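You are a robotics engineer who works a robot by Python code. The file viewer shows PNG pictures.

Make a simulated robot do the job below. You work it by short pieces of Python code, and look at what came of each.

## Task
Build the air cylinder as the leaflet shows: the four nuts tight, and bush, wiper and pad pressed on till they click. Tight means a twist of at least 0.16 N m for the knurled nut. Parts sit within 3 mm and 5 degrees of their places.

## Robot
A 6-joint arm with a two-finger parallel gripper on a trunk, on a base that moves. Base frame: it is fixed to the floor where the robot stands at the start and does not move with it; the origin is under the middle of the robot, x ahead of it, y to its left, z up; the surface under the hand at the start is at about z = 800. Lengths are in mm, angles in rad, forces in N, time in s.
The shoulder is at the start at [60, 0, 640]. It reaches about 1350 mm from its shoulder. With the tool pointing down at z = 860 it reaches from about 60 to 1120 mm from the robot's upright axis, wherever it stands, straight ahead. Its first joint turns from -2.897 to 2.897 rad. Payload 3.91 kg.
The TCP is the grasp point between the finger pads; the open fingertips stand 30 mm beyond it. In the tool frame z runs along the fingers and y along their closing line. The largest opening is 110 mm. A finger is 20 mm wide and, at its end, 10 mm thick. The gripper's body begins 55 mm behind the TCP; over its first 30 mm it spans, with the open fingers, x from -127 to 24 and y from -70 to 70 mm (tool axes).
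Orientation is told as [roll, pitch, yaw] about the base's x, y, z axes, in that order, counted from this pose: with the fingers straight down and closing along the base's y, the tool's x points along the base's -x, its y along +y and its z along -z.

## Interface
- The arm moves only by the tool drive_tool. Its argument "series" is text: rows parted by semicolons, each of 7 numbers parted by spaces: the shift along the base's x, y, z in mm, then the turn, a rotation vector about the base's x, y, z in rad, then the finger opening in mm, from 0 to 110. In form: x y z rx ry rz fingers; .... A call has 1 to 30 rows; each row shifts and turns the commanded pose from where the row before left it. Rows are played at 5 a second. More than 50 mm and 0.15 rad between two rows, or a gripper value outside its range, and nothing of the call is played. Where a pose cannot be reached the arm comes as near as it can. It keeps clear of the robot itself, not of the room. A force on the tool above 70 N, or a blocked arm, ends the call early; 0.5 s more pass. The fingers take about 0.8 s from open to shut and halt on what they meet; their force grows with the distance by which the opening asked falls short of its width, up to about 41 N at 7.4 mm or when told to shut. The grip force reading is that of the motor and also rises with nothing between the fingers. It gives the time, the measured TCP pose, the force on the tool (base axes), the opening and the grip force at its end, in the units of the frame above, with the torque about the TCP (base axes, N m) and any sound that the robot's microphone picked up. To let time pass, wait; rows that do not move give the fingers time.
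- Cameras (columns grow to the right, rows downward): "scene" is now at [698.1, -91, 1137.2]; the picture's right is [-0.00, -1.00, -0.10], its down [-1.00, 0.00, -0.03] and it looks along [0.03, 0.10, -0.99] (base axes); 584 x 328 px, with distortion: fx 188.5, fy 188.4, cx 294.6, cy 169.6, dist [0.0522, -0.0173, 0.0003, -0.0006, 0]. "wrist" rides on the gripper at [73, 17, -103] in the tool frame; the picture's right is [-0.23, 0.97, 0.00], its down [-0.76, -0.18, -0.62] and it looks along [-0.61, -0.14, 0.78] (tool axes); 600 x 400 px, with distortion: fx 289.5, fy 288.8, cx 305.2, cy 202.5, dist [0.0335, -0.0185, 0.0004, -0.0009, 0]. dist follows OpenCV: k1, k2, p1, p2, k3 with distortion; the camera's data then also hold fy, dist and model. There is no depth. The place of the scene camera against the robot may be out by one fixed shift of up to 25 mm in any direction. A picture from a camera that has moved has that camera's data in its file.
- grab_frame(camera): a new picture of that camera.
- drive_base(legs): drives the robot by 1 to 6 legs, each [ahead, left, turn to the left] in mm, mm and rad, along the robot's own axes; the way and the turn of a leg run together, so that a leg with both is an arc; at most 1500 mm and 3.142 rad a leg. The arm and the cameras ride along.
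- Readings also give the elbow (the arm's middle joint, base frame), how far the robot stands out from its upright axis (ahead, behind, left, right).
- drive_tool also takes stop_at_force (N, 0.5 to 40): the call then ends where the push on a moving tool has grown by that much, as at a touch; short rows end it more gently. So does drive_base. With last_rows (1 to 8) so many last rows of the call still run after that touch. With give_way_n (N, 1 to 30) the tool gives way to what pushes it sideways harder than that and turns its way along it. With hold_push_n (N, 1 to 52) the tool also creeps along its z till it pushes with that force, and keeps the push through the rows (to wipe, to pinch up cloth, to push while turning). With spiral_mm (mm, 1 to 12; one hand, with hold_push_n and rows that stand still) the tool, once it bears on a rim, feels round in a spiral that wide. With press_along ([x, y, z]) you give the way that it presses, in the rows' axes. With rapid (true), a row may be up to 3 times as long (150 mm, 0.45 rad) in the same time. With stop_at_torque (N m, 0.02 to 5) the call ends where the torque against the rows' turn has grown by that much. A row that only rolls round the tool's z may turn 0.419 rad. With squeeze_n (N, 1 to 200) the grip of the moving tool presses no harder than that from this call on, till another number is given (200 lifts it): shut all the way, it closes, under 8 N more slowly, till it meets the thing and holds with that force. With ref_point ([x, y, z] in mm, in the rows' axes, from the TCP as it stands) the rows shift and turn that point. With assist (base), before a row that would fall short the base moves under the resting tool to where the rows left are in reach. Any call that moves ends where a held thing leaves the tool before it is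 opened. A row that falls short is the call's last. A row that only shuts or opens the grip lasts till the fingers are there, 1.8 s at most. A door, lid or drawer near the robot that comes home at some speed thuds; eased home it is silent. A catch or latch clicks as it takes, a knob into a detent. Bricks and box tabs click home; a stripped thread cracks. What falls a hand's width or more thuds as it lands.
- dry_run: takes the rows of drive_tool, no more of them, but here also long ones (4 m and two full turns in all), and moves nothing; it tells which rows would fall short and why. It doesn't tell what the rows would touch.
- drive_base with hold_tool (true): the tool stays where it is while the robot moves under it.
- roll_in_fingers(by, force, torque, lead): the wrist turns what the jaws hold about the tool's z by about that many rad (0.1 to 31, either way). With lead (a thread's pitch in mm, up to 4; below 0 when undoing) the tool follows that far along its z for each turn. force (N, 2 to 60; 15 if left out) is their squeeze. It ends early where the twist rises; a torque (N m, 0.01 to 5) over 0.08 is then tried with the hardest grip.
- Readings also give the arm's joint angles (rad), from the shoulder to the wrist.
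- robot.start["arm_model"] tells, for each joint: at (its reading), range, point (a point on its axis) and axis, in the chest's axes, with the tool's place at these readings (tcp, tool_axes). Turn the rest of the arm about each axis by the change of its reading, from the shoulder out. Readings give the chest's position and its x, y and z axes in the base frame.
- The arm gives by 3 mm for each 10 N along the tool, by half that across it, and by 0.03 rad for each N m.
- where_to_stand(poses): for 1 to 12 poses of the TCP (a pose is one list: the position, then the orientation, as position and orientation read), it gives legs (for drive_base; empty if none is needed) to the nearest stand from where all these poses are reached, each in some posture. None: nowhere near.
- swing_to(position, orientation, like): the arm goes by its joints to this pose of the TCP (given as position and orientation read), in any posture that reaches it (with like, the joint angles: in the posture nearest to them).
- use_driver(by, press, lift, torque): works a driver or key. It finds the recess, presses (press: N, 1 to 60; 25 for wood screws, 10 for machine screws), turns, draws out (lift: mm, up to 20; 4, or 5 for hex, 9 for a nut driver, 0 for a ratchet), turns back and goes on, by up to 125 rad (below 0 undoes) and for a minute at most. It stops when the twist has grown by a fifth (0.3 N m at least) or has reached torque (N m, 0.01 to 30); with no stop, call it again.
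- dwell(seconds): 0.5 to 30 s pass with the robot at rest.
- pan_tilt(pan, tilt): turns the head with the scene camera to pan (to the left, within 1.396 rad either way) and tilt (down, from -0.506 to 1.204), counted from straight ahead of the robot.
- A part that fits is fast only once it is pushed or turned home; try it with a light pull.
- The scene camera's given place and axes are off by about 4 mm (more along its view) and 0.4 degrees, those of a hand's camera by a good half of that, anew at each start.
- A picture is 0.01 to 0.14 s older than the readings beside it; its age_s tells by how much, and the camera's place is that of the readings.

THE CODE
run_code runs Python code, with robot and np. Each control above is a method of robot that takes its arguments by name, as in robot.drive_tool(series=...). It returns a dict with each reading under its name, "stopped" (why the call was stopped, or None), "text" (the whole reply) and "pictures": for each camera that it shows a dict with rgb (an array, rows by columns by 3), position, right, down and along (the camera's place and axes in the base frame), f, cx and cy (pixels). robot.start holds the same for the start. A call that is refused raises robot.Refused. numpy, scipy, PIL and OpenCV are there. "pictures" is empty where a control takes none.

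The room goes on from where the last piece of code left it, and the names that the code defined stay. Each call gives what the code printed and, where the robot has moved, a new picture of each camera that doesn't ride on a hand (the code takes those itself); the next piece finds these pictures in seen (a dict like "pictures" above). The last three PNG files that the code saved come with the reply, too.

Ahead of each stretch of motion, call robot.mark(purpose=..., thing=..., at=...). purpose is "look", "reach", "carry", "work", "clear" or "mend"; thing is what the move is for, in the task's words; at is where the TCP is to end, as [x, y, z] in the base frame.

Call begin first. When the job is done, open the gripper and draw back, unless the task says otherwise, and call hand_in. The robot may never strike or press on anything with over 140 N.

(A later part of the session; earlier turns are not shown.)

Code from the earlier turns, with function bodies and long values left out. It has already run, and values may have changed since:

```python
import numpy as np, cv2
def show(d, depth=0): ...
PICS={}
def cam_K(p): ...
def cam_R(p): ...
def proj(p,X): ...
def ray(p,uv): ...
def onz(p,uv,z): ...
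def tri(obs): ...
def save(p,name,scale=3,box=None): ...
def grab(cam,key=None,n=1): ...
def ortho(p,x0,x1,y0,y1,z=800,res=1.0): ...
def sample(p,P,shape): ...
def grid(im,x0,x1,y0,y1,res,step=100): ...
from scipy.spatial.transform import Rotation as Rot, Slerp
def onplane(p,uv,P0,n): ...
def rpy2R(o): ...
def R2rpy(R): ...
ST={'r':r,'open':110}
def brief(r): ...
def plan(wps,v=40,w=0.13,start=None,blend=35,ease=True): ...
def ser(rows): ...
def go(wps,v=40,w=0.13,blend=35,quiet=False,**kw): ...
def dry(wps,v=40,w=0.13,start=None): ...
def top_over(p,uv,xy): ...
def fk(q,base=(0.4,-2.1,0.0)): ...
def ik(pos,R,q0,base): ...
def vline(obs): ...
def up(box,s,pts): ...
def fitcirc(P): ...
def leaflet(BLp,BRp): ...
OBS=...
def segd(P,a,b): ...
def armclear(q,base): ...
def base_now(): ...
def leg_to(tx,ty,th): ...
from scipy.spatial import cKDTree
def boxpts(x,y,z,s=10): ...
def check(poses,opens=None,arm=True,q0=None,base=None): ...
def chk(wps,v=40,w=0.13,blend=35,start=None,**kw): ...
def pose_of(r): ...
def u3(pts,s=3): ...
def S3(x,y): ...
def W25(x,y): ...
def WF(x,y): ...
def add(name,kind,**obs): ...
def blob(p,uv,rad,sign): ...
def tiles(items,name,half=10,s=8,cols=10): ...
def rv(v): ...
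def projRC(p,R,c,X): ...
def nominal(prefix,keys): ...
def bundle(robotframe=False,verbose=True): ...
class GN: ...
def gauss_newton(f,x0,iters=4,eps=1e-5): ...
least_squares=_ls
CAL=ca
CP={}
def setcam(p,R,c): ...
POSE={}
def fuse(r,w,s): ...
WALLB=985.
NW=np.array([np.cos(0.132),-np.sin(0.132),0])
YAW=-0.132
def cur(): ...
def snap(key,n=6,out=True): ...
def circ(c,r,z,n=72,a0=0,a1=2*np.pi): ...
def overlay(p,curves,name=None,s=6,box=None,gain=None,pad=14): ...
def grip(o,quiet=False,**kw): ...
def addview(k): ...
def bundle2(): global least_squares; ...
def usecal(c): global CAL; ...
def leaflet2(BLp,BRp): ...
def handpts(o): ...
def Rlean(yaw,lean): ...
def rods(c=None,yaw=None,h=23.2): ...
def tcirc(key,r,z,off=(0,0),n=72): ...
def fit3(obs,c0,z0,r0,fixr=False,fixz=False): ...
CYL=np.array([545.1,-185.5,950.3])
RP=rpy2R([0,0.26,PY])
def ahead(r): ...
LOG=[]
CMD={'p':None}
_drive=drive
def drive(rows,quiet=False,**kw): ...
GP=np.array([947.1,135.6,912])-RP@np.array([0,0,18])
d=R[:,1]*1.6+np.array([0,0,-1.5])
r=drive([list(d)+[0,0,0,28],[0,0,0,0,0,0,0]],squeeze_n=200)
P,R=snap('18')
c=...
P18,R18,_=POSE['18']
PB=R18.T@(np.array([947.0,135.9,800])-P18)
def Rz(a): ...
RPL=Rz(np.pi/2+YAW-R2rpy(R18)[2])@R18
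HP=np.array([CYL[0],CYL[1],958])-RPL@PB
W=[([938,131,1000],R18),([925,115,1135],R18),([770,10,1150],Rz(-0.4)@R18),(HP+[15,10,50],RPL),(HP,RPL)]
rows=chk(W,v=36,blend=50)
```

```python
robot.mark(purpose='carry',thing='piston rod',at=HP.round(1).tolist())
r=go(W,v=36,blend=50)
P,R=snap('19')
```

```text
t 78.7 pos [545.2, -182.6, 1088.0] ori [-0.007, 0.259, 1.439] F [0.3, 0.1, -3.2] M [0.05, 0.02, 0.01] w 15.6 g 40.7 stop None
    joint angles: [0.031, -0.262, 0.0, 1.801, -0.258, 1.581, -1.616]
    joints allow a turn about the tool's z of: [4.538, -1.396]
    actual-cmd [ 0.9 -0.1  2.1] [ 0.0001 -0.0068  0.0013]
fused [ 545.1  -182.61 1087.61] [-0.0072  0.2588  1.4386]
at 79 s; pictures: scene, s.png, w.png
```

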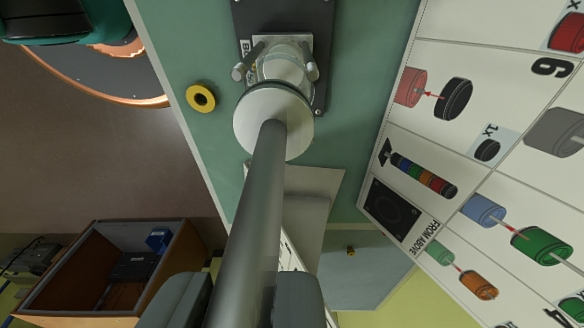

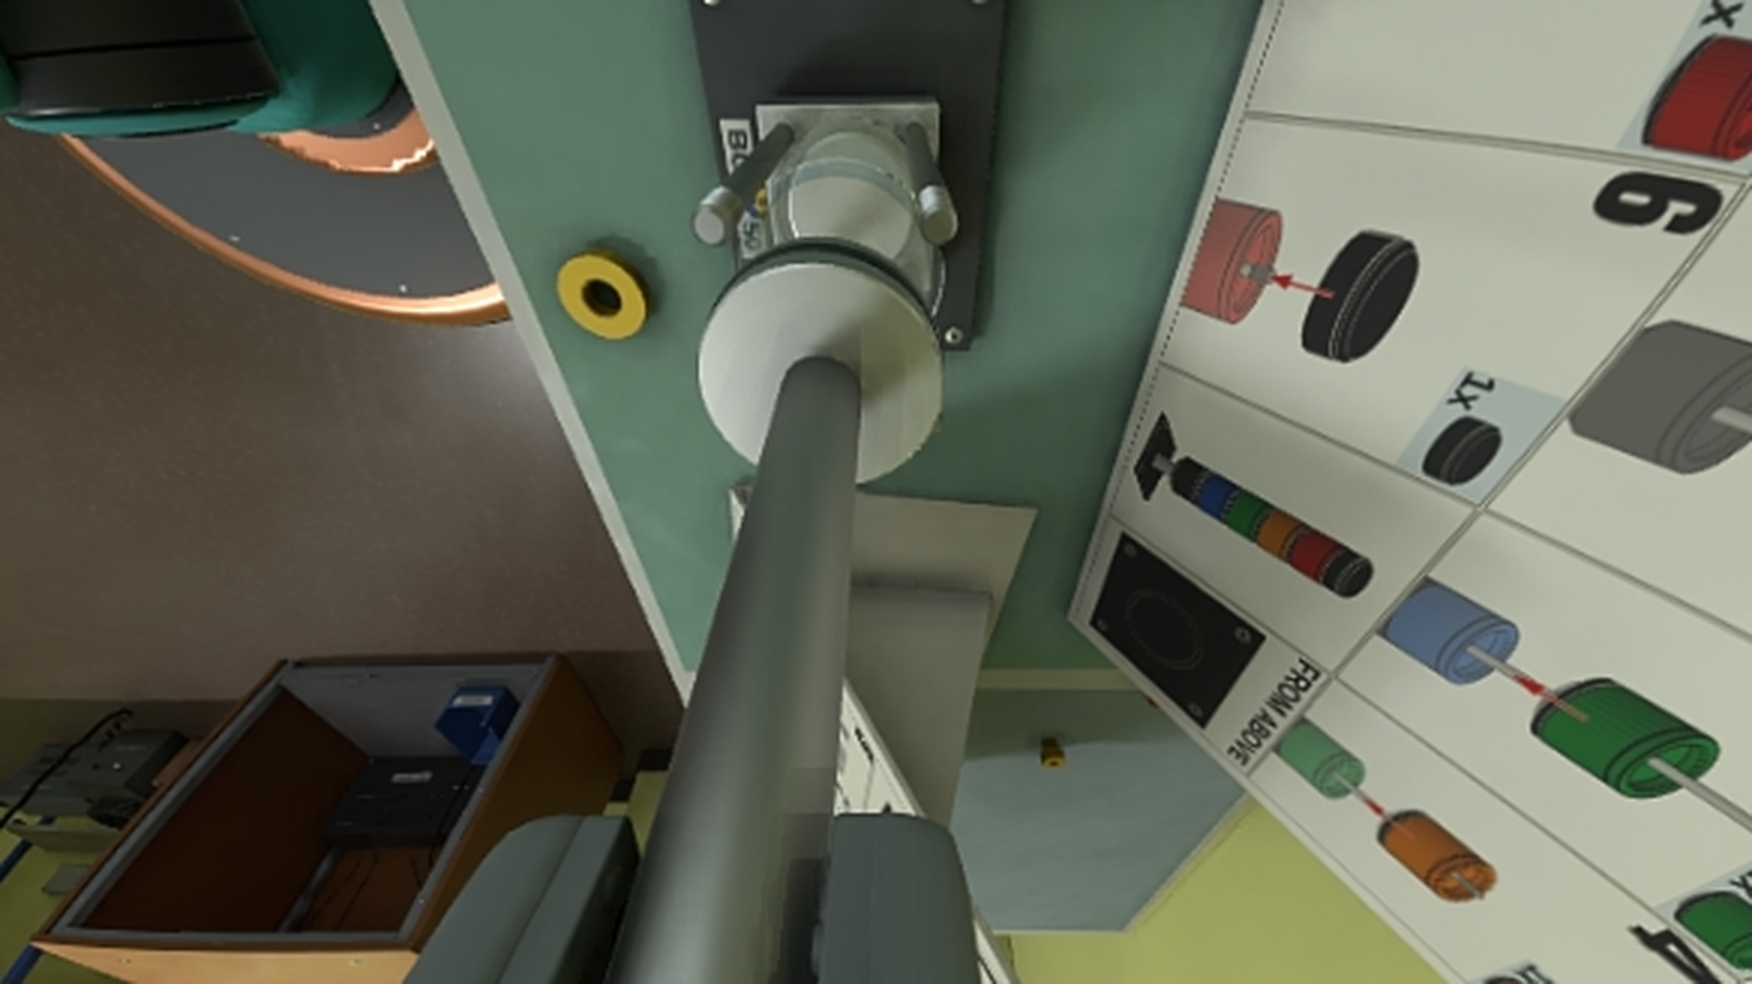

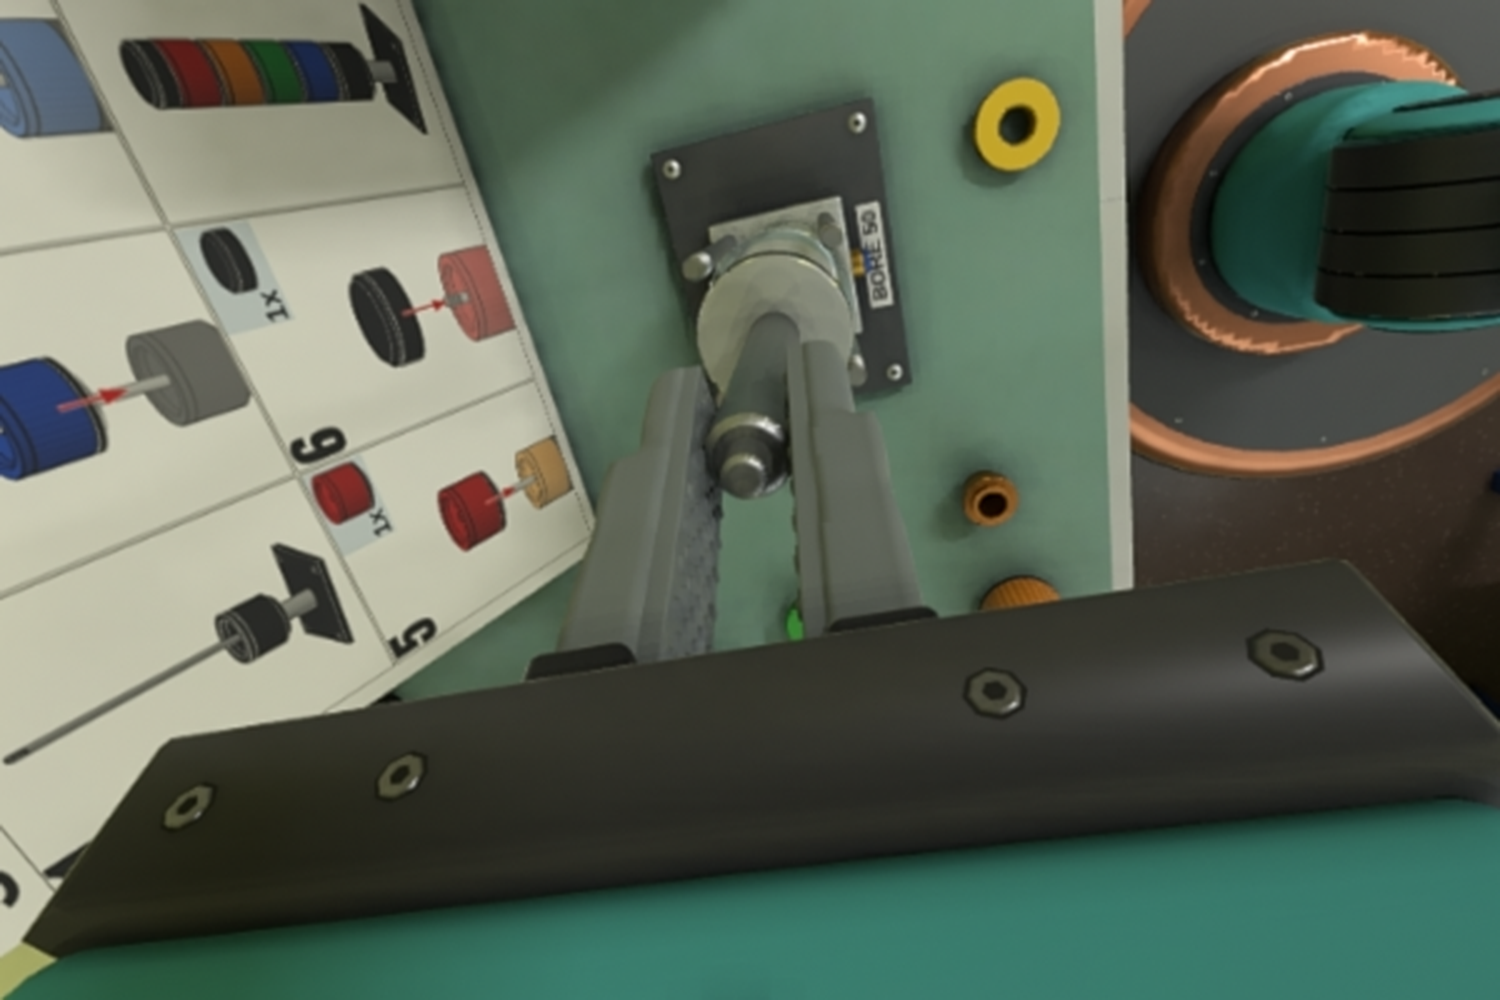

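```python
pb=P+R@PB; print('piston bottom by pose',pb)
for k,nm in (('s19','a.png'),('w19','b.png')):
    overlay(CP[k],[circ(c,3.5,950.3,14) for c in rods()]+[circ(pb,24.6,pb[2]+15),circ(CYL,28.5,912.6)],nm,None)
```

```text
piston bottom by pose [ 544.7831119  -186.35577282  957.85932513]
a.png box (215, 38, 331, 174) s 8
b.png box (260, 76, 360, 178) s 10
at 79 s; pictures: a.png, b.png
```

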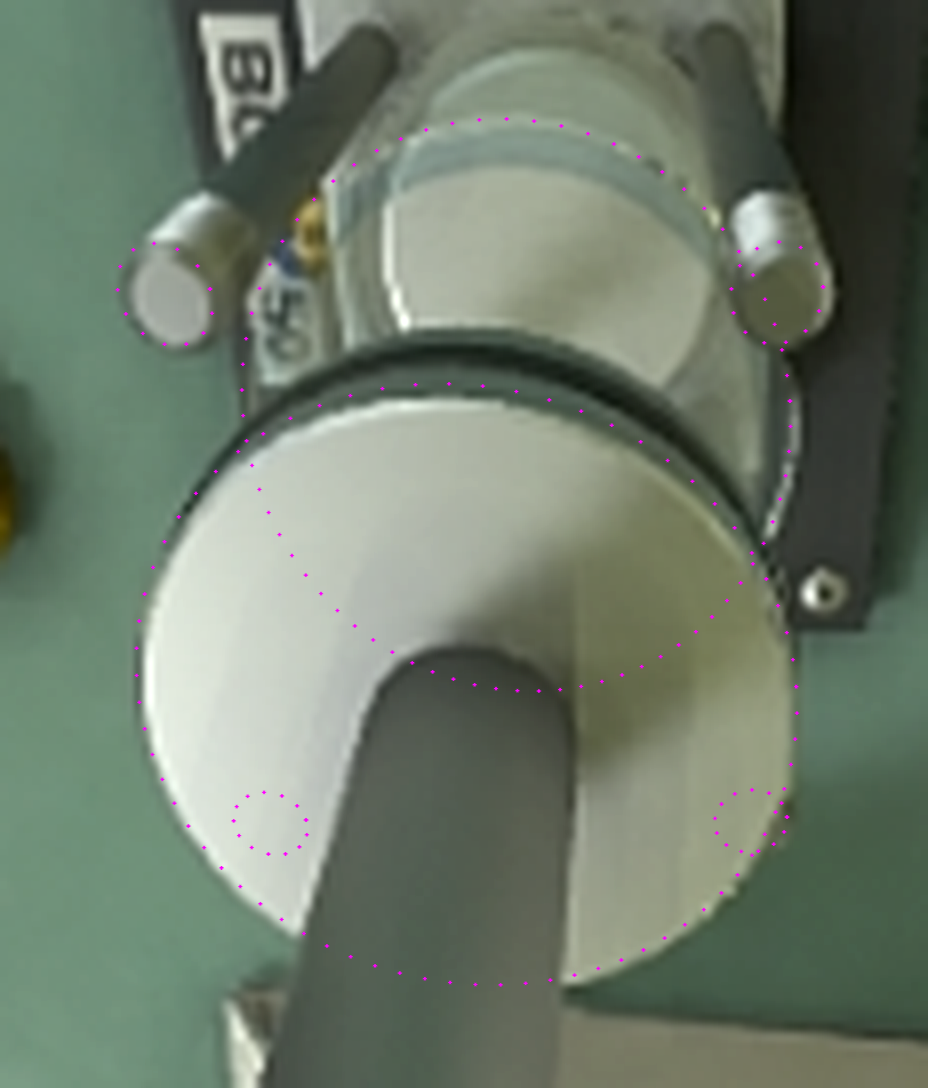

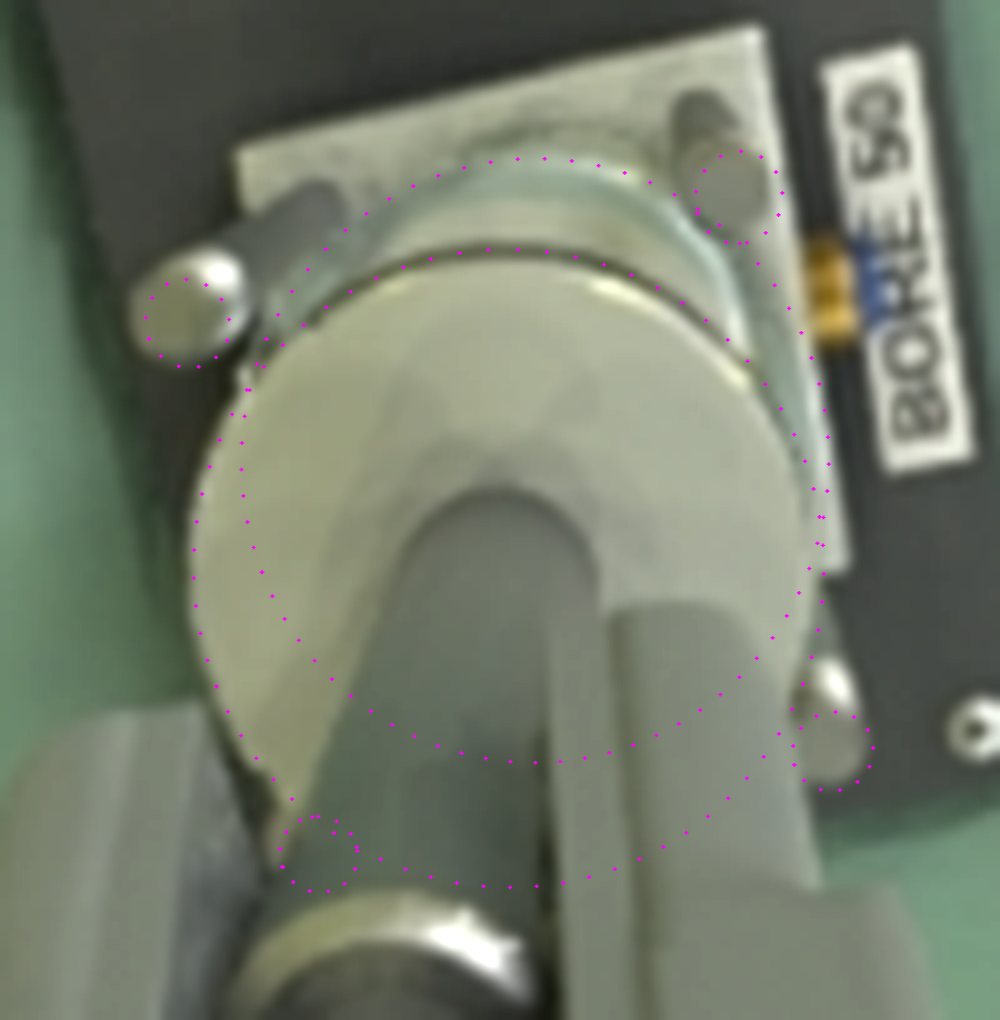

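```python
T=np.array([CYL[0]+0.2,CYL[1]+0.2,0])-RPL@PB
robot.mark(purpose='carry',thing='piston rod',at=(T+[0,0,840]).round(1).tolist())
r=go([(T+[0,0,935],RPL),(T+[0,0,834],RPL)],v=8,blend=4,stop_at_force=8)
P,R=snap('20'); print('bottom',P+R@PB)
```

```text
t 84.5 pos [545.5, -182.8, 968.5] ori [0.001, 0.26, 1.433] F [-0.3, -0.2, -1.9] M [-0.07, -0.01, 0.02] w 15.6 g 40.6 stop stopped in row 18: the force on the tool changed by as much as was asked; the commanded pose now lies on the row's line, as far along as the tool got
    joint angles: [0.028, -0.257, 0.0, 2.016, -0.265, 1.382, -1.548]
    joints allow a turn about the tool's z of: [4.538, -1.396]
    stopped in row 18: the force on the tool changed by as much as was asked; the commanded pose now lies on the row's line, as far along as the tool got
fused [ 545.74 -182.07  968.66] [0.0016 0.2603 1.432 ]
bottom [ 544.2861687  -185.86064956  838.92614783]
at 84 s; pictures: scene, s.png, w.png
```

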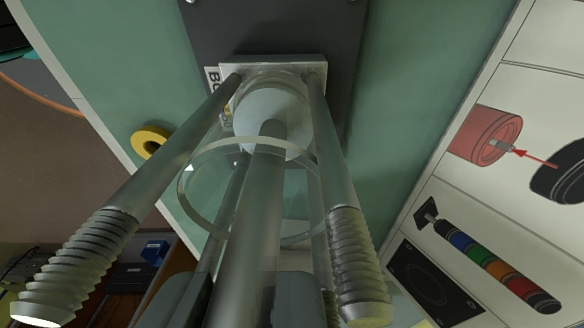

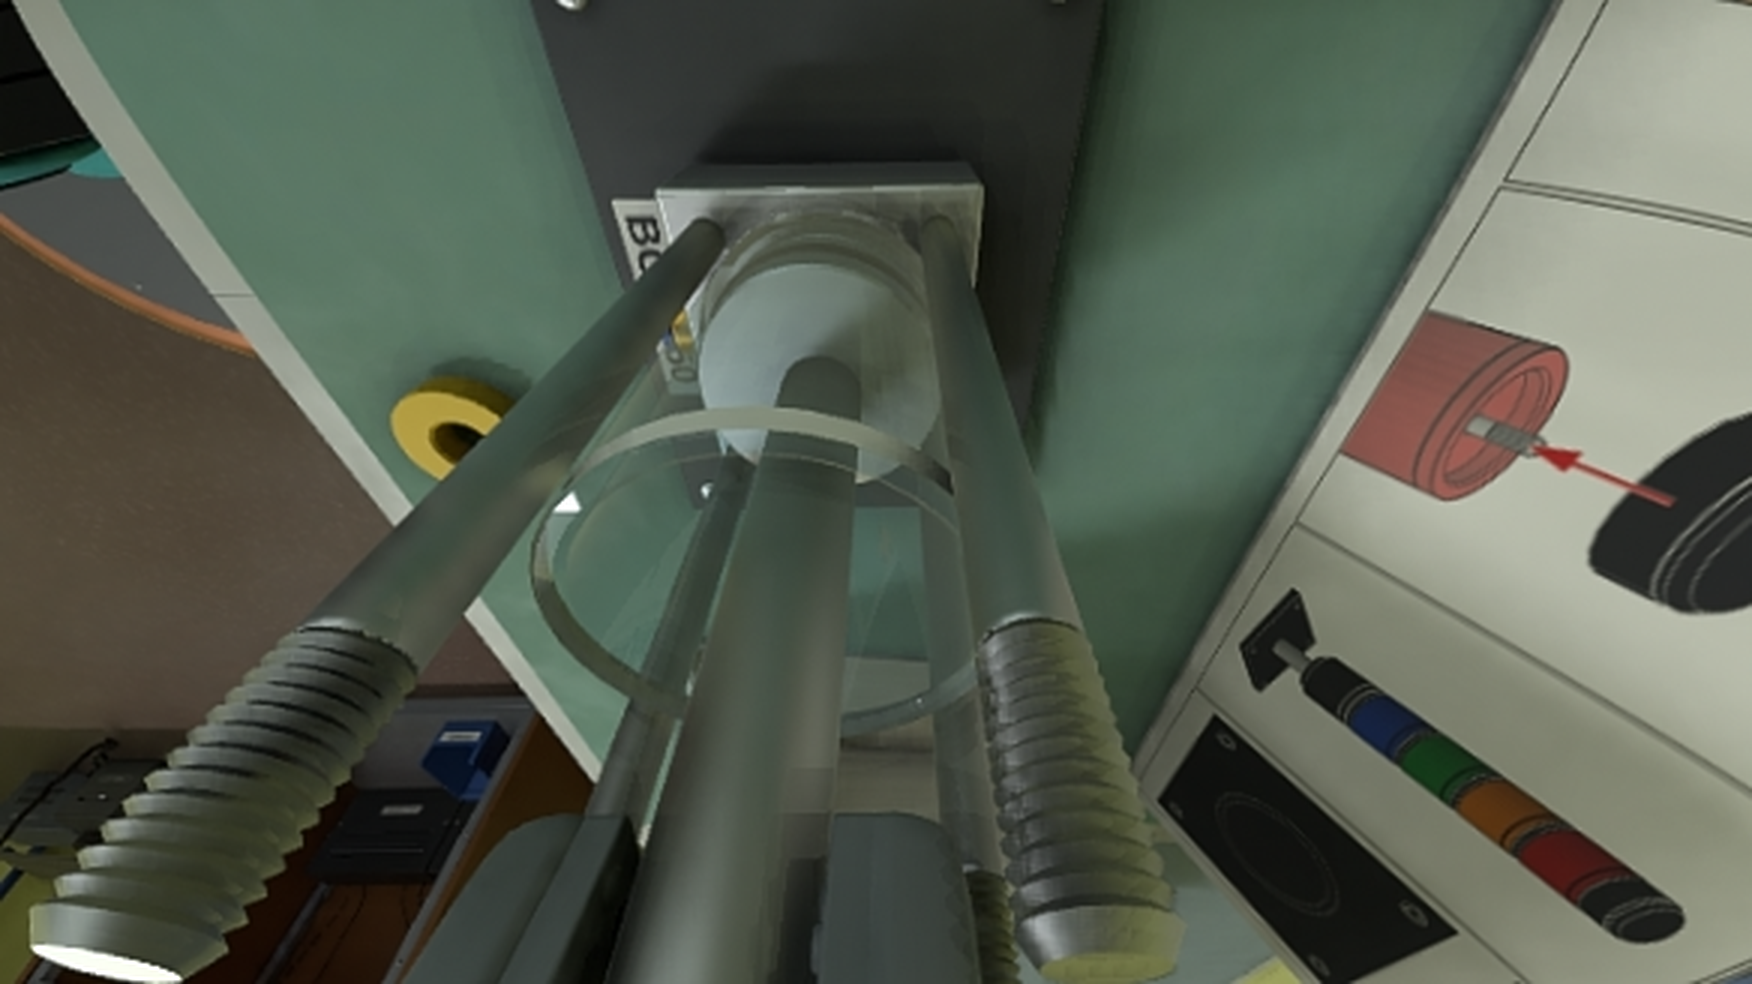

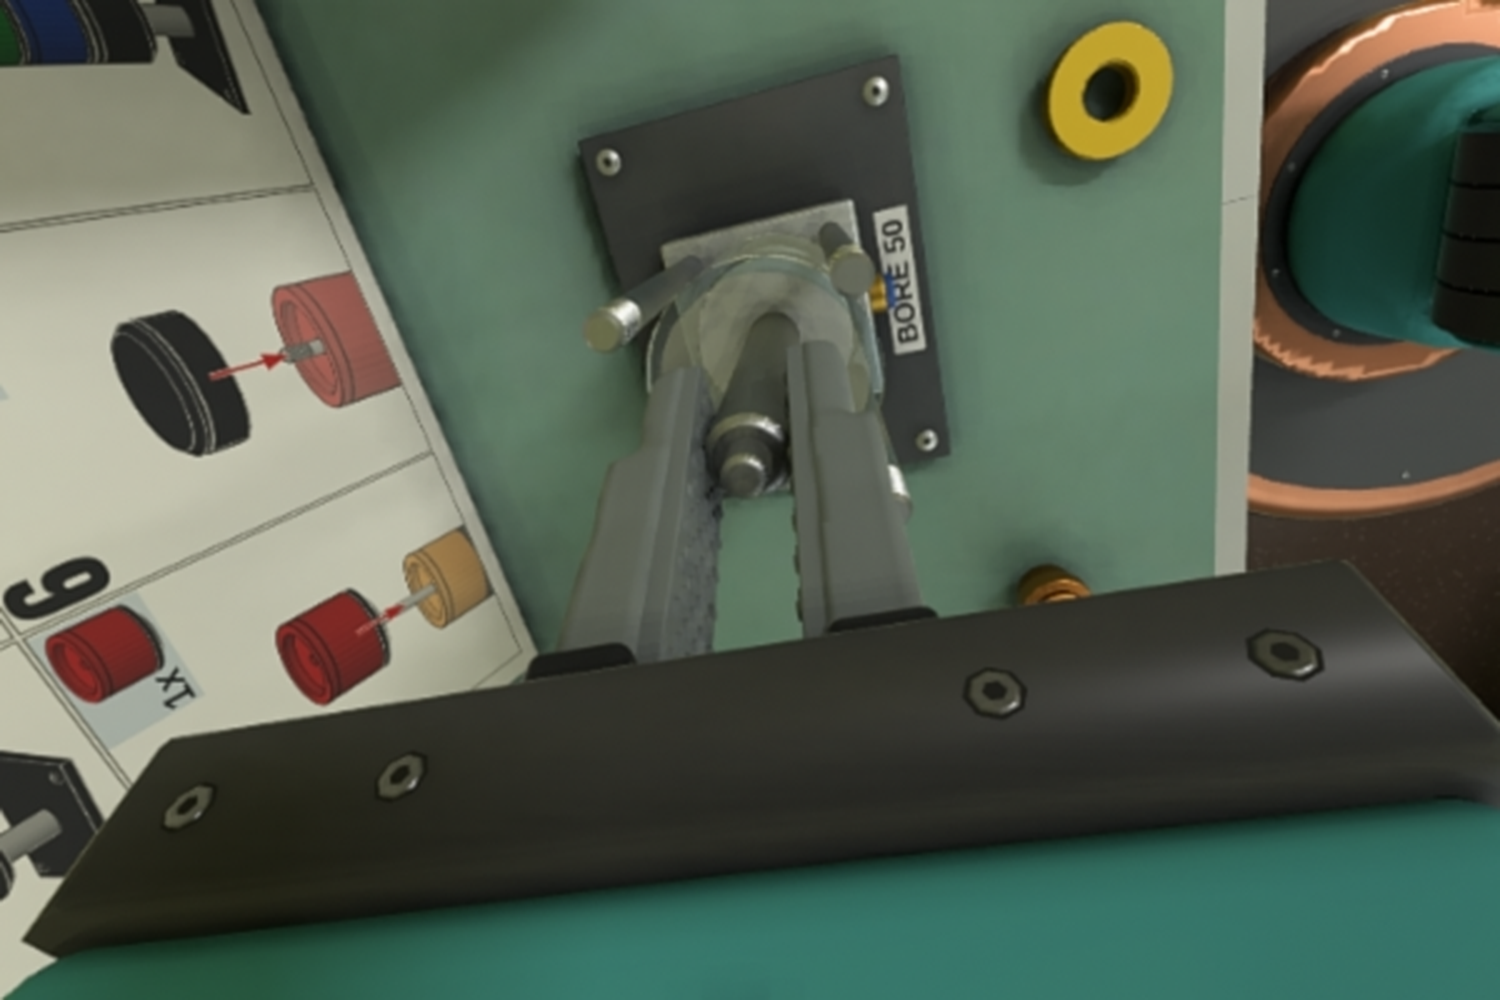

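```python
robot.mark(purpose='clear',thing='piston rod',at=[545,-180,1060])
r=grip(26)
r=go([([545.5,-182,1020],None,30),([545.5,-180,1070],rpy2R([0,0.1,1.3]),42)],v=28,blend=15)
P,R=snap('21')
robot.mark(purpose='look',thing='forearm clearance for the sleeve',at=[545,-180,1070])
r=robot.pan_tilt(pan=1.39,tilt=0.3); ST['r']=r; brief(r); print(r['head pan, tilt'])
p=grab('scene','s22',6); save(p,'a.png')
```

```text
t 85.0 pos [546.2, -179.9, 968.8] ori [0.003, 0.262, 1.433] F [0.2, -0.2, 0.6] M [-0.01, -0.02, -0.01] w 26.6 g 0.0 stop None
    mean force: [-0.11, -0.56, -1.1]
    joint angles: [0.024, -0.255, 0.0, 2.014, -0.265, 1.384, -1.546]
    joints allow a turn about the tool's z of: [4.538, -1.396]
    actual-cmd [0.5 2.2 0.1] [-0.0015  0.0016  0.0006]
t 86.9 pos [545.4, -180.0, 1071.4] ori [-0.001, 0.101, 1.302] F [-0.6, -0.6, -0.1] M [0.0, -0.01, -0.01] w 42.3 g 0.0 stop None
    joint angles: [0.096, -0.251, 0.0, 1.813, -0.101, 1.58, -1.538]
    joints allow a turn about the tool's z of: [4.538, -1.396]
    actual-cmd [0.4 2.2 1.5] [-0.0025  0.001   0.0029]
fused [ 545.77 -180.19 1071.22] [-5.0000e-04  1.0190e-01  1.3014e+00]
t 88.8 pos [545.6, -179.7, 1071.4] ori [-0.001, 0.101, 1.302] F [-0.6, 0.4, -0.6] M [0.01, -0.02, -0.02] w 42.3 g 0.0 stop None
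    joint angles: [0.096, -0.251, 0.0, 1.813, -0.101, 1.58, -1.538]
[1.388, 0.3]
at 89 s; pictures: scene, s.png, w.png, a.png
```

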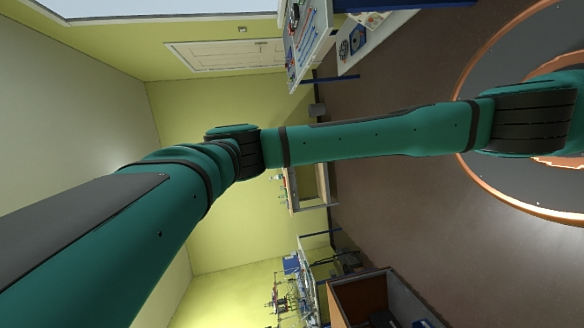

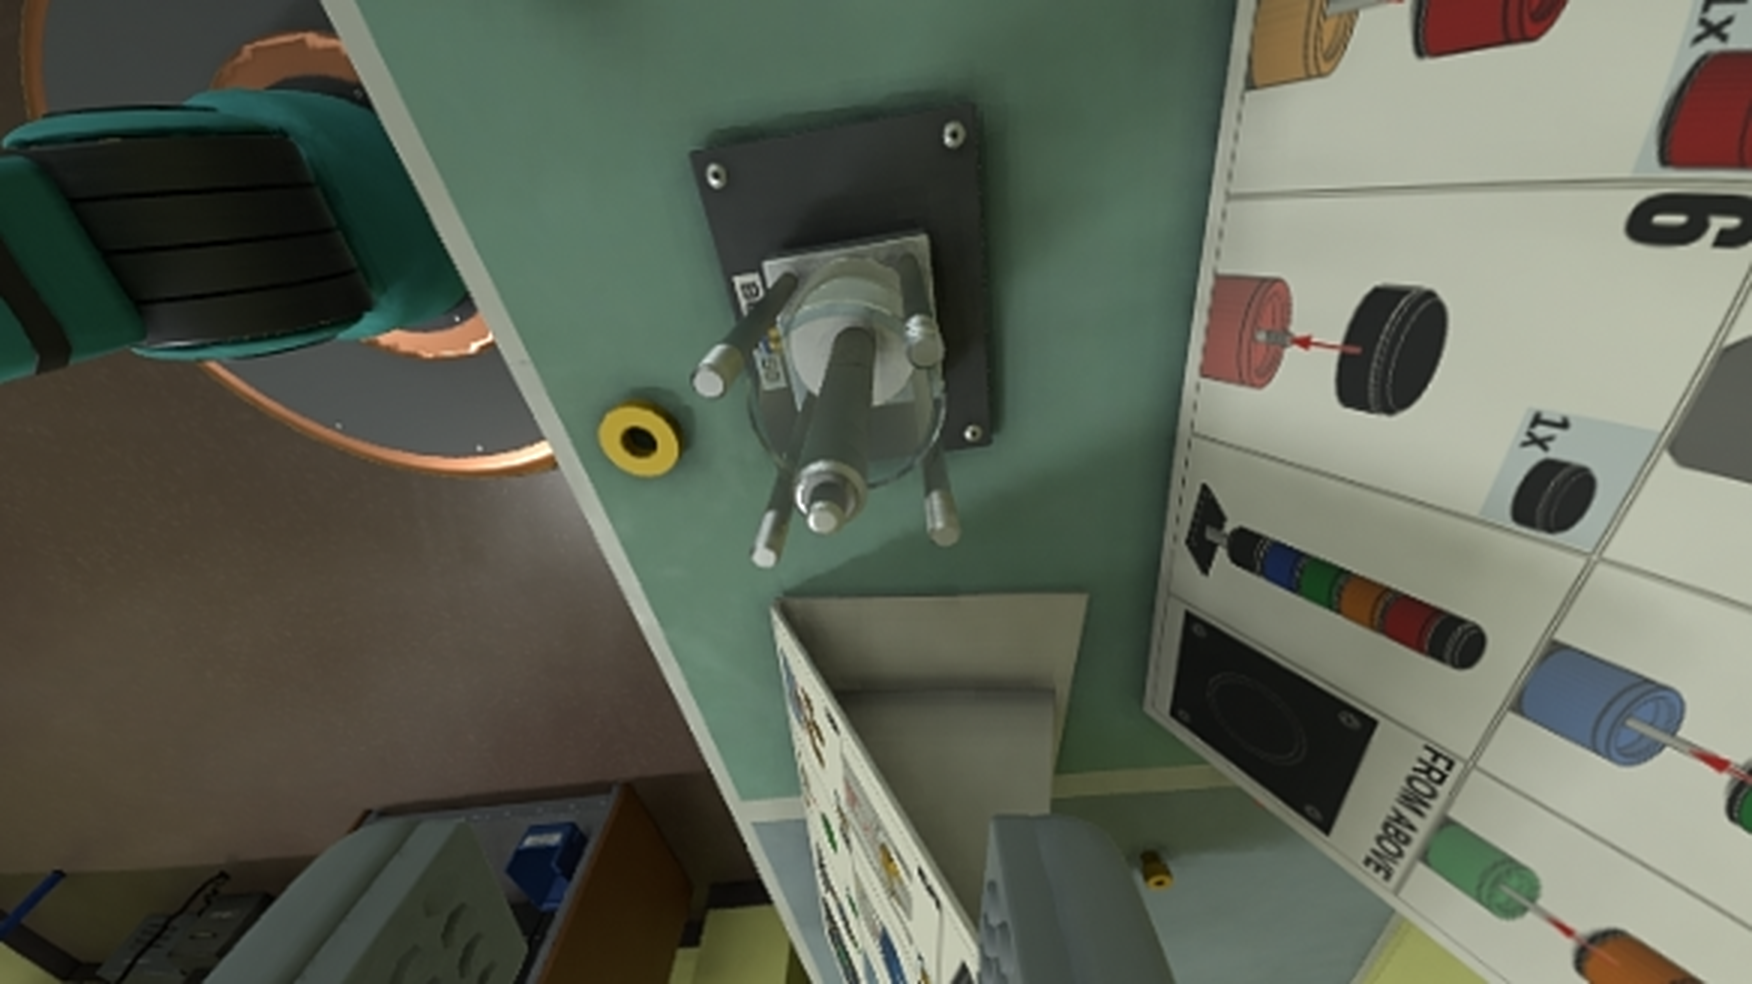

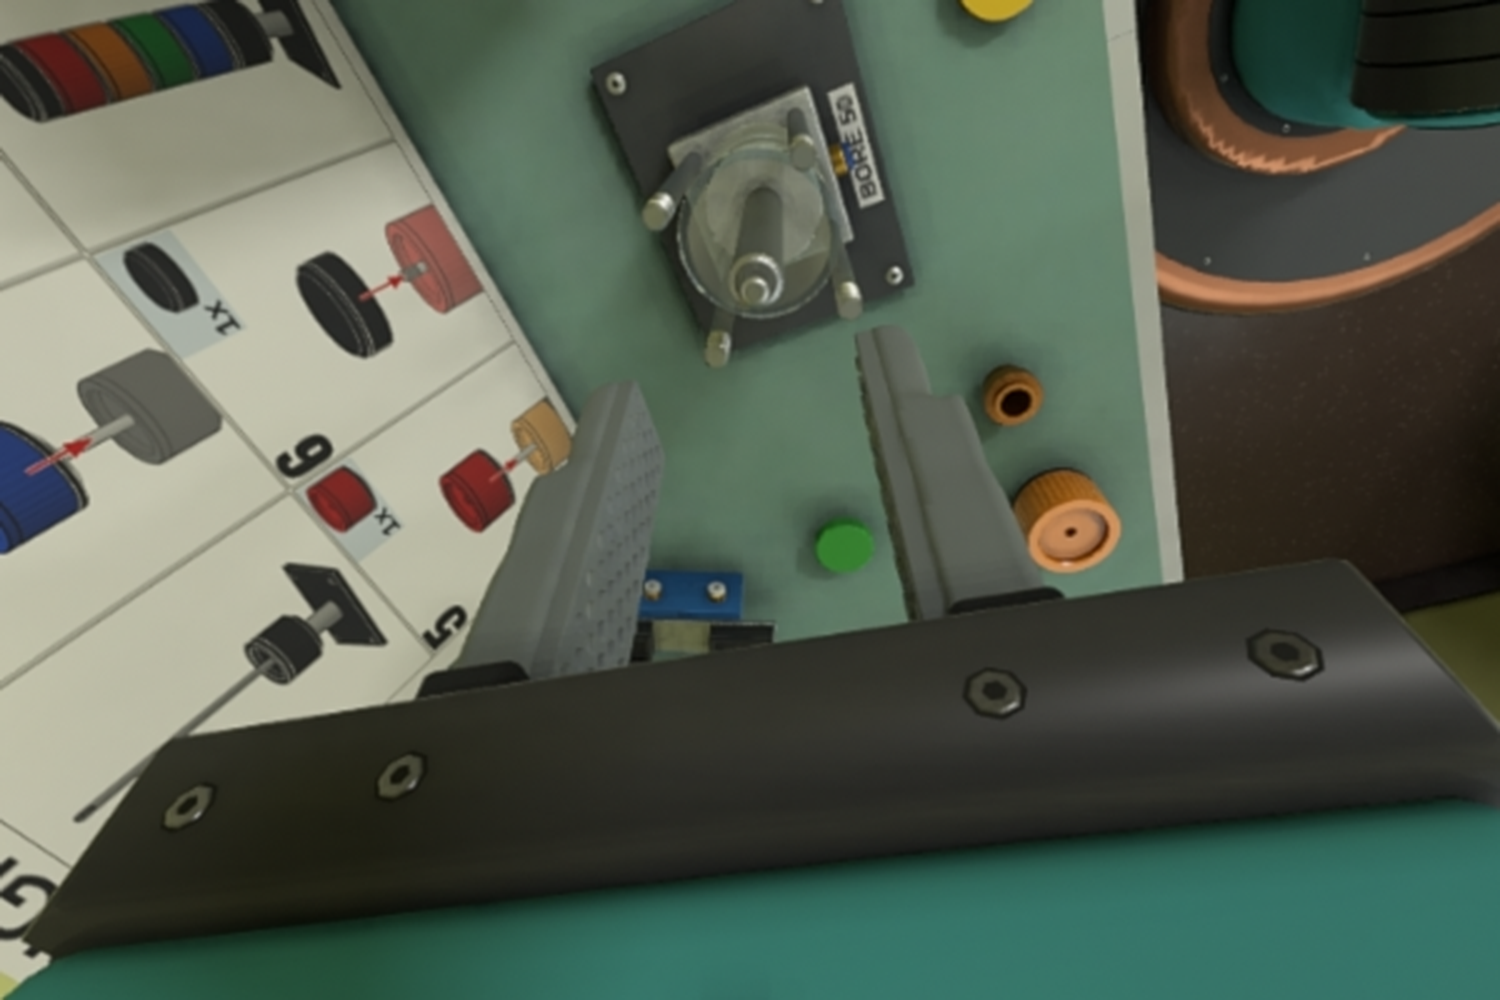

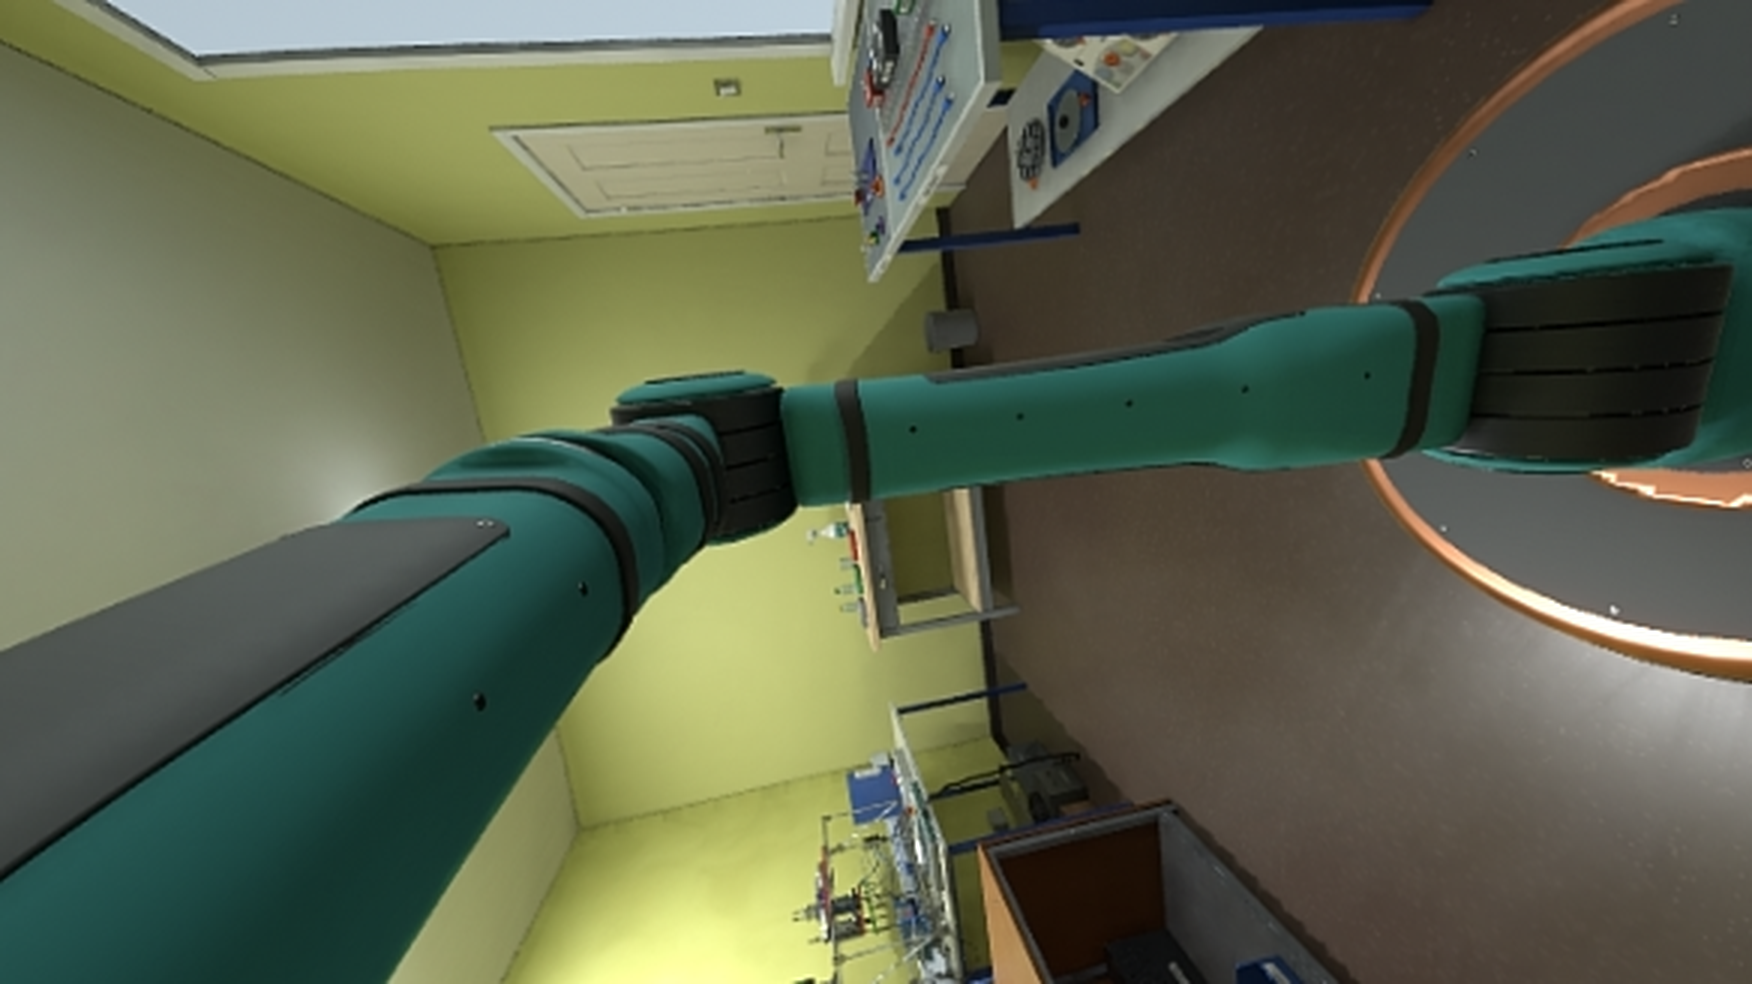

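```python
p=PICS['s22']; Rn=cam_R(p); CP['s22']=setcam(p,CAL['dR']@Rn,np.array(p['position'])+Rn.T@CAL['d']+CAL['S'])
q=ST['r']['joint angles']; tcp,Rt,pts=fk(q,base_now()); off=POSE['21'][0]-tcp; print('fk off',off, pts[3]-ST['r']['elbow'])
a,b=pts[4]+off,pts[5]+off; u=(b-a)/np.linalg.norm(b-a); o=CP['s22']['position']
for uv in [(0,650),(160,585),(320,522),(390,980),(500,815),(600,665),(380,493),(660,585),(480,445)]:
    v=ray(CP['s22'],S3(*uv))[0]; n=np.cross(u,v); n/=np.linalg.norm(n); d=(o-a)@n
    t=np.linalg.lstsq(np.c_[u,-v,n],o-a,rcond=None)[0]; print(uv,'dist',round(d,1),'from wrist',round(np.linalg.norm(b-a)-t[0]),'normal',(n*np.sign(d)).round(2))
print('cab',onz(CP['s19'],u3([[285,660],[558,653]]),0),tri([(CP['s19'],S3(35,943)),(CP['s22'],S3(978,845))]))
print('rod tip',tri([(CP['s21'],S3(824,518)),(CP['w21'],W25(753,290))]))
print('ring',fit3([(CP['w20'],u3([[1048,100],[1173,78],[1122,21],[1098,159]],2.5)),(CP['s21'],u3([[598,436],[680,445],[634,403],[645,477]])),(CP['s19'],u3([[557,285],[647,305],[592,253],[612,339]]))],[422,-213],808,20))
print('bush',tri([(CP['w21'],W25(1015,402)),(CP['w19'],W25(993,504)),(CP['s15'],S3(531,646)),(CP['s14'],S3(329,882))]))
```

```text
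fk off [-1.19692637 -1.49586566 -2.82763789] [ 4.10656178 -1.00078211  0.23957501]
(0, 650) dist -38.3 from wrist 207 normal [0.22 0.95 0.23]
(160, 585) dist -38.7 from wrist 232 normal [0.22 0.95 0.23]
(320, 522) dist -39.6 from wrist 271 normal [0.23 0.95 0.22]
(390, 980) dist 40.8 from wrist 196 normal [-0.14 -0.64 -0.76]
(500, 815) dist 41.6 from wrist 232 normal [-0.14 -0.63 -0.76]
(600, 665) dist 43.0 from wrist 298 normal [-0.14 -0.62 -0.77]
(380, 493) dist -41.6 from wrist 293 normal [0.23 0.95 0.21]
(660, 585) dist 47.1 from wrist 370 normal [-0.13 -0.6  -0.79]
(480, 445) dist -46.7 from wrist 350 normal [0.23 0.96 0.17]
cab [[-1467.2189911  -1389.44855493     0.        ]
 [ -648.04949243 -1485.54769172     0.        ]] (array([-1592.32104356, -1466.03711952,   716.4280631 ]), [1.57, 1.57])
rod tip (array([ 545.27220026, -186.02323724,  974.88133116]), [0.52, 0.52])
ring (array([ 421.37, -213.86,  807.78,   19.67]), 0.41)
bush (array([477.86106685, -34.21313783, 825.50714662]), [0.55, 0.22, 0.49, 0.29])
at 89 s; pictures: none, as the robot has not moved
```

```python
r=robot.pan_tilt(pan=0.0,tilt=0.45); ST['r']=r; print(r['head pan, tilt'])
P,R=snap('23',out=False)
print('scene image shift check',[float(np.abs(PICS['s23']['rgb'].astype(float)-np.roll(PICS['s21']['rgb'],(dy,dx),(0,1))).mean().round(2)) for dy,dx in ((0,0),(1,0),(-1,0),(0,1),(0,-1))])
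TREES={k:cKDTree(P_) for k,P_ in OBS.items() if k!='edge'}
def clear_all(p,R,base,q0,o=40):
    q,e=ik(p,R,q0,base); tcp,_,pts=fk(q,base); out={}
    for k in ('air','signal','left','srod'):
        out['fore-'+k]=segd(OBS[k],pts[4],pts[5])-41; out['wl-'+k]=segd(OBS[k],pts[5],pts[6])-45
        out['elb-'+k]=min(segd(OBS[k],pts[3],pts[4])-50,segd(OBS[k],pts[2],pts[3])-55)
    for hk,H in handpts(o).items():
        Wp=H@R.T+p
        for k in ('air','signal'): out[hk+'-'+k]=TREES[k].query(Wp)[0].min()
        out[hk+'-wall']=WALLB-(Wp@NW).max()
        if hk!='fing': out[hk+'-table']=Wp[:,2].min()-800
    return q,e,out
def base_at(y,gap=325,h=YAW): return (404+0.133*y-gap,y,h)
res=[]
for nm,G in (('sleeve',np.array([732.6,-578.9,815.])),('nutD',np.array([651,-685.2,814.]))):
    for by in (-250,-450,-650,-850):
        for yaw in (0,-0.8,-1.57,-2.3,3.0,1.57):
            for lean in (0,-0.3,0.3,0.5,-0.5):
                R_=rpy2R([0,lean,YAW+yaw]); p_=G-R_@np.array([0,0,24]); b_=base_at(by)
                q,e,out=clear_all(p_,R_,b_,[0,0.2,0,1.8,0,1.2,-yaw*0.9]); k=min(out,key=out.get)
                if e<0.5: res.append((nm,round(out[k]),k,by,yaw,lean,round(out['fore-air'])))
for nm in ('sleeve','nutD'):
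    rr=sorted([x for x in res if x[0]==nm],key=lambda x:-x[1]); print(*rr[:10],sep='\n'); print(' vertical:',[x for x in rr if x[5]==0][:3])
```

```text
[0.0, 0.45]
fused [ 546.09 -179.84 1071.16] [-8.0000e-04  1.0130e-01  1.3014e+00]
scene image shift check [3.82, 2.56, 6.03, 6.06, 3.64]
('sleeve', 28, 'fore-air', -650, 3.0, -0.3, 28)
('sleeve', 24, 'fore-air', -850, 3.0, -0.3, 24)
('sleeve', 22, 'head-wall', -650, -0.8, 0.5, 24)
('sleeve', 22, 'head-wall', -850, -0.8, 0.5, 23)
('sleeve', 21, 'fore-air', -450, -0.8, 0.5, 21)
('sleeve', 18, 'head-wall', -250, 0, 0.3, 21)
('sleeve', 18, 'head-wall', -450, 0, 0.3, 26)
('sleeve', 18, 'cam-signal', -450, -0.8, 0.3, 22)
('sleeve', 18, 'head-wall', -650, 0, 0.3, 27)
('sleeve', 18, 'cam-signal', -650, -0.8, 0.3, 25)
 vertical: [('sleeve', 16, 'fore-air', -650, 0, 0, 16), ('sleeve', 16, 'fore-air', -650, -2.3, 0, 16), ('sleeve', 16, 'fore-air', -850, 0, 0, 16)]
('nutD', 19, 'fore-air', -850, 3.0, -0.5, 19)
('nutD', 18, 'fore-air', -850, 0, 0.5, 18)
('nutD', 17, 'fore-air', -650, 0, 0.5, 17)
('nutD', 17, 'fore-air', -650, 3.0, -0.5, 17)
('nutD', 16, 'fore-air', -850, 0, 0.3, 16)
('nutD', 16, 'fore-air', -850, 3.0, -0.3, 16)
('nutD', 15, 'fore-air', -850, -0.8, 0.5, 15)
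('nutD', 13, 'fore-air', -450, 0, 0.5, 13)
('nutD', 13, 'fore-air', -650, 0, 0.3, 13)
('nutD', 13, 'fore-air', -650, 3.0, -0.3, 13)
 vertical: [('nutD', -1, 'fore-air', -850, 0, 0, -1), ('nutD', -1, 'fore-air', -850, -0.8, 0, -1), ('nutD', -1, 'fore-air', -850, -1.57, 0, -1)]
at 91 s; pictures: scene
```

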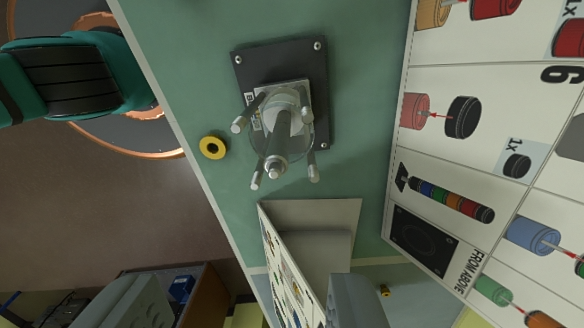

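```python
def head_update(k0,k1):
    g0=cv2.cvtColor(PICS[k0]['rgb'],cv2.COLOR_RGB2GRAY); g1=cv2.cvtColor(PICS[k1]['rgb'],cv2.COLOR_RGB2GRAY)
    p0=cv2.goodFeaturesToTrack(g0,150,0.02,8); p1,st,_=cv2.calcOpticalFlowPyrLK(g0,g1,p0,None,winSize=(15,15),maxLevel=1)
    m=st.ravel()==1; a=p0.reshape(-1,2)[m]; b=p1.reshape(-1,2)[m]
    cam=CP[k0]; Rc=cam_R(cam); v=ray(cam,a); c=cam['position']; tz=np.clip((830-c[2])/np.minimum(v[:,2],-0.2),100,900); Xs=c+v*tz[:,None]
    piv=c-Rc.T@np.array([0,-25.3,115.6+7])
    def mk(x): Q=rv(x); return Rc@Q.T, piv+Q@(c-piv)
    s=least_squares(lambda x:(projRC(cam,*mk(x),Xs)-b).ravel(),np.zeros(3),loss='soft_l1',f_scale=0.2)
    print('head turn',s.x.round(4),'res',np.median(np.abs(s.fun)).round(3),len(a)); return mk(s.x)
Rn,cn=head_update('s21','s23'); P21,R21,_=POSE['21']
CAL0=dict(CAL); CAL=dict(CAL); newsc=R21.T@(cn-CAL['S']-P21); newsR=Rn@R21
wc_,wR_,sc_,sR_=CAL['nom']; CAL['nom']=(wc_,wR_,sc_+(newsc-CAL['sc']),newsR@CAL['sR'].T@sR_); print(CAL['sc'],newsc); CAL['sc'],CAL['sR']=newsc,newsR
SL=np.array([732.6,-578.9]); b_=base_at(-520,322); print(b_)
for yaw,lean in ((0,0),(0,0.13),(0,0.2),(-0.4,0.13),(-0.4,0.2),(3.0,-0.13)):
    R_=rpy2R([0,lean,YAW+yaw]); p_=np.r_[SL,817]-R_@np.array([0,0,25]); q,e,out=clear_all(p_,R_,b_,[0,0.2,0,1.8,0,1.2,-yaw*0.9]); print(yaw,lean,p_.round(1),{k:round(v) for k,v in out.items() if v<50})
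```

```text
head turn [ 0.0022 -0.002   0.0005] res 0.078 150
[-54.21218475  -1.6041381   -7.96342958] [-54.53881016  -1.78005317  -7.88074688]
(12.840000000000032, -520, -0.132)
0 0 [ 732.6 -578.9  842. ] {'fore-air': 16, 'wl-signal': 36, 'palm-signal': 18, 'head-signal': 40, 'cam-signal': 50, 'wrist-signal': 38}
0 0.13 [ 735.8 -579.3  841.8] {'fore-air': 24, 'fore-signal': 41, 'wl-signal': 35, 'palm-signal': 18, 'head-signal': 45, 'head-wall': 45, 'cam-signal': 45, 'wrist-signal': 38}
0 0.2 [ 737.5 -579.6  841.5] {'fore-air': 26, 'fore-signal': 39, 'wl-signal': 35, 'palm-signal': 20, 'head-wall': 33, 'cam-signal': 44, 'wrist-signal': 38}
-0.4 0.13 [ 735.4 -580.5  841.8] {'fore-air': 23, 'wl-signal': 43, 'palm-signal': 30, 'head-wall': 40, 'cam-signal': 31, 'wrist-signal': 31}
-0.4 0.2 [ 736.9 -581.4  841.5] {'fore-air': 26, 'wl-signal': 49, 'palm-signal': 38, 'head-wall': 29, 'cam-signal': 32, 'wrist-signal': 35}
3.0 -0.13 [ 735.7 -579.8  841.8] {'fore-air': 24, 'fore-signal': 46, 'wl-signal': 38, 'palm-signal': 20, 'head-signal': 34, 'wrist-signal': 36}
at 91 s; pictures: none, as the robot has not moved
```

```python
def pre_ride(p,R,b):
    x,y,h=base_now(); Q=Rz(h-b[2]); return Q@(np.array(p,float)-[b[0],b[1],0])+[x,y,0], Q@R
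def ride(b,**kw):
    r=robot.drive_base(legs=[leg_to(*b)],**kw); ST['r']=r; CMD['p']=None; brief(r); print('base',base_now()); return r
RS=rpy2R([0,0.13,YAW-0.2]); GS=np.r_[SL,817]-RS@np.array([0,0,25])
p_,R_=pre_ride([GS[0],GS[1]-5,1150],RS,b_)
W=[([590,-170,1135],rpy2R([0,0.1,0.8])),(p_,R_,50)]
rows=chk(W,blend=60)
robot.mark(purpose='reach',thing='red sleeve',at=GS.round(1).tolist())
r=go(W,blend=60); r=ride(b_)
W=[([GS[0],GS[1]-4,1060],RS),([GS[0],GS[1]-2,905],RS)]
rows=chk(W,v=30)
```

```text
15 rows
close: {'head-backwall': (52, 14)} ik err 0.0 q end [-0.03  0.2   0.    1.2   0.03  1.87  0.24]
t 94.6 pos [783.4, -119.3, 1150.3] ori [-0.004, 0.131, -0.34] F [-0.2, -0.7, -0.1] M [0.01, 0.0, -0.01] w 49.4 g 0.0 stop None
    joint angles: [-0.035, 0.195, 0.0, 1.194, 0.028, 1.876, 0.243]
    joints allow a turn about the tool's z of: [2.269, -2.793]
    actual-cmd [1.  3.2 1.6] [-0.0019  0.0049  0.0028]
t 97.6 pos [731.6, -599.2, 1150.6] ori [-0.004, 0.131, -0.34] F [0.0, -0.4, -0.8] M [-0.02, 0.04, -0.01] w 49.4 g 0.1 stop None
    joint angles: [-0.035, 0.195, 0.0, 1.194, 0.028, 1.876, 0.243]
base [ 4.800e+00 -5.274e+02 -1.380e-01]
11 rows
close: {'fing-signal': (44, 6), 'palm-signal': (18, 10), 'head-signal': (50, 7), 'head-backwall': (38, 4), 'cam-signal': (56, 10), 'wrist-signal': (43, 10), 'ARM-signal': (39, 10), 'ARM-air': (50, 10)} ik err 0.0 q end [-0.06  0.2   0.    1.65  0.03  1.42  0.24]
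at 98 s; pictures: scene
```

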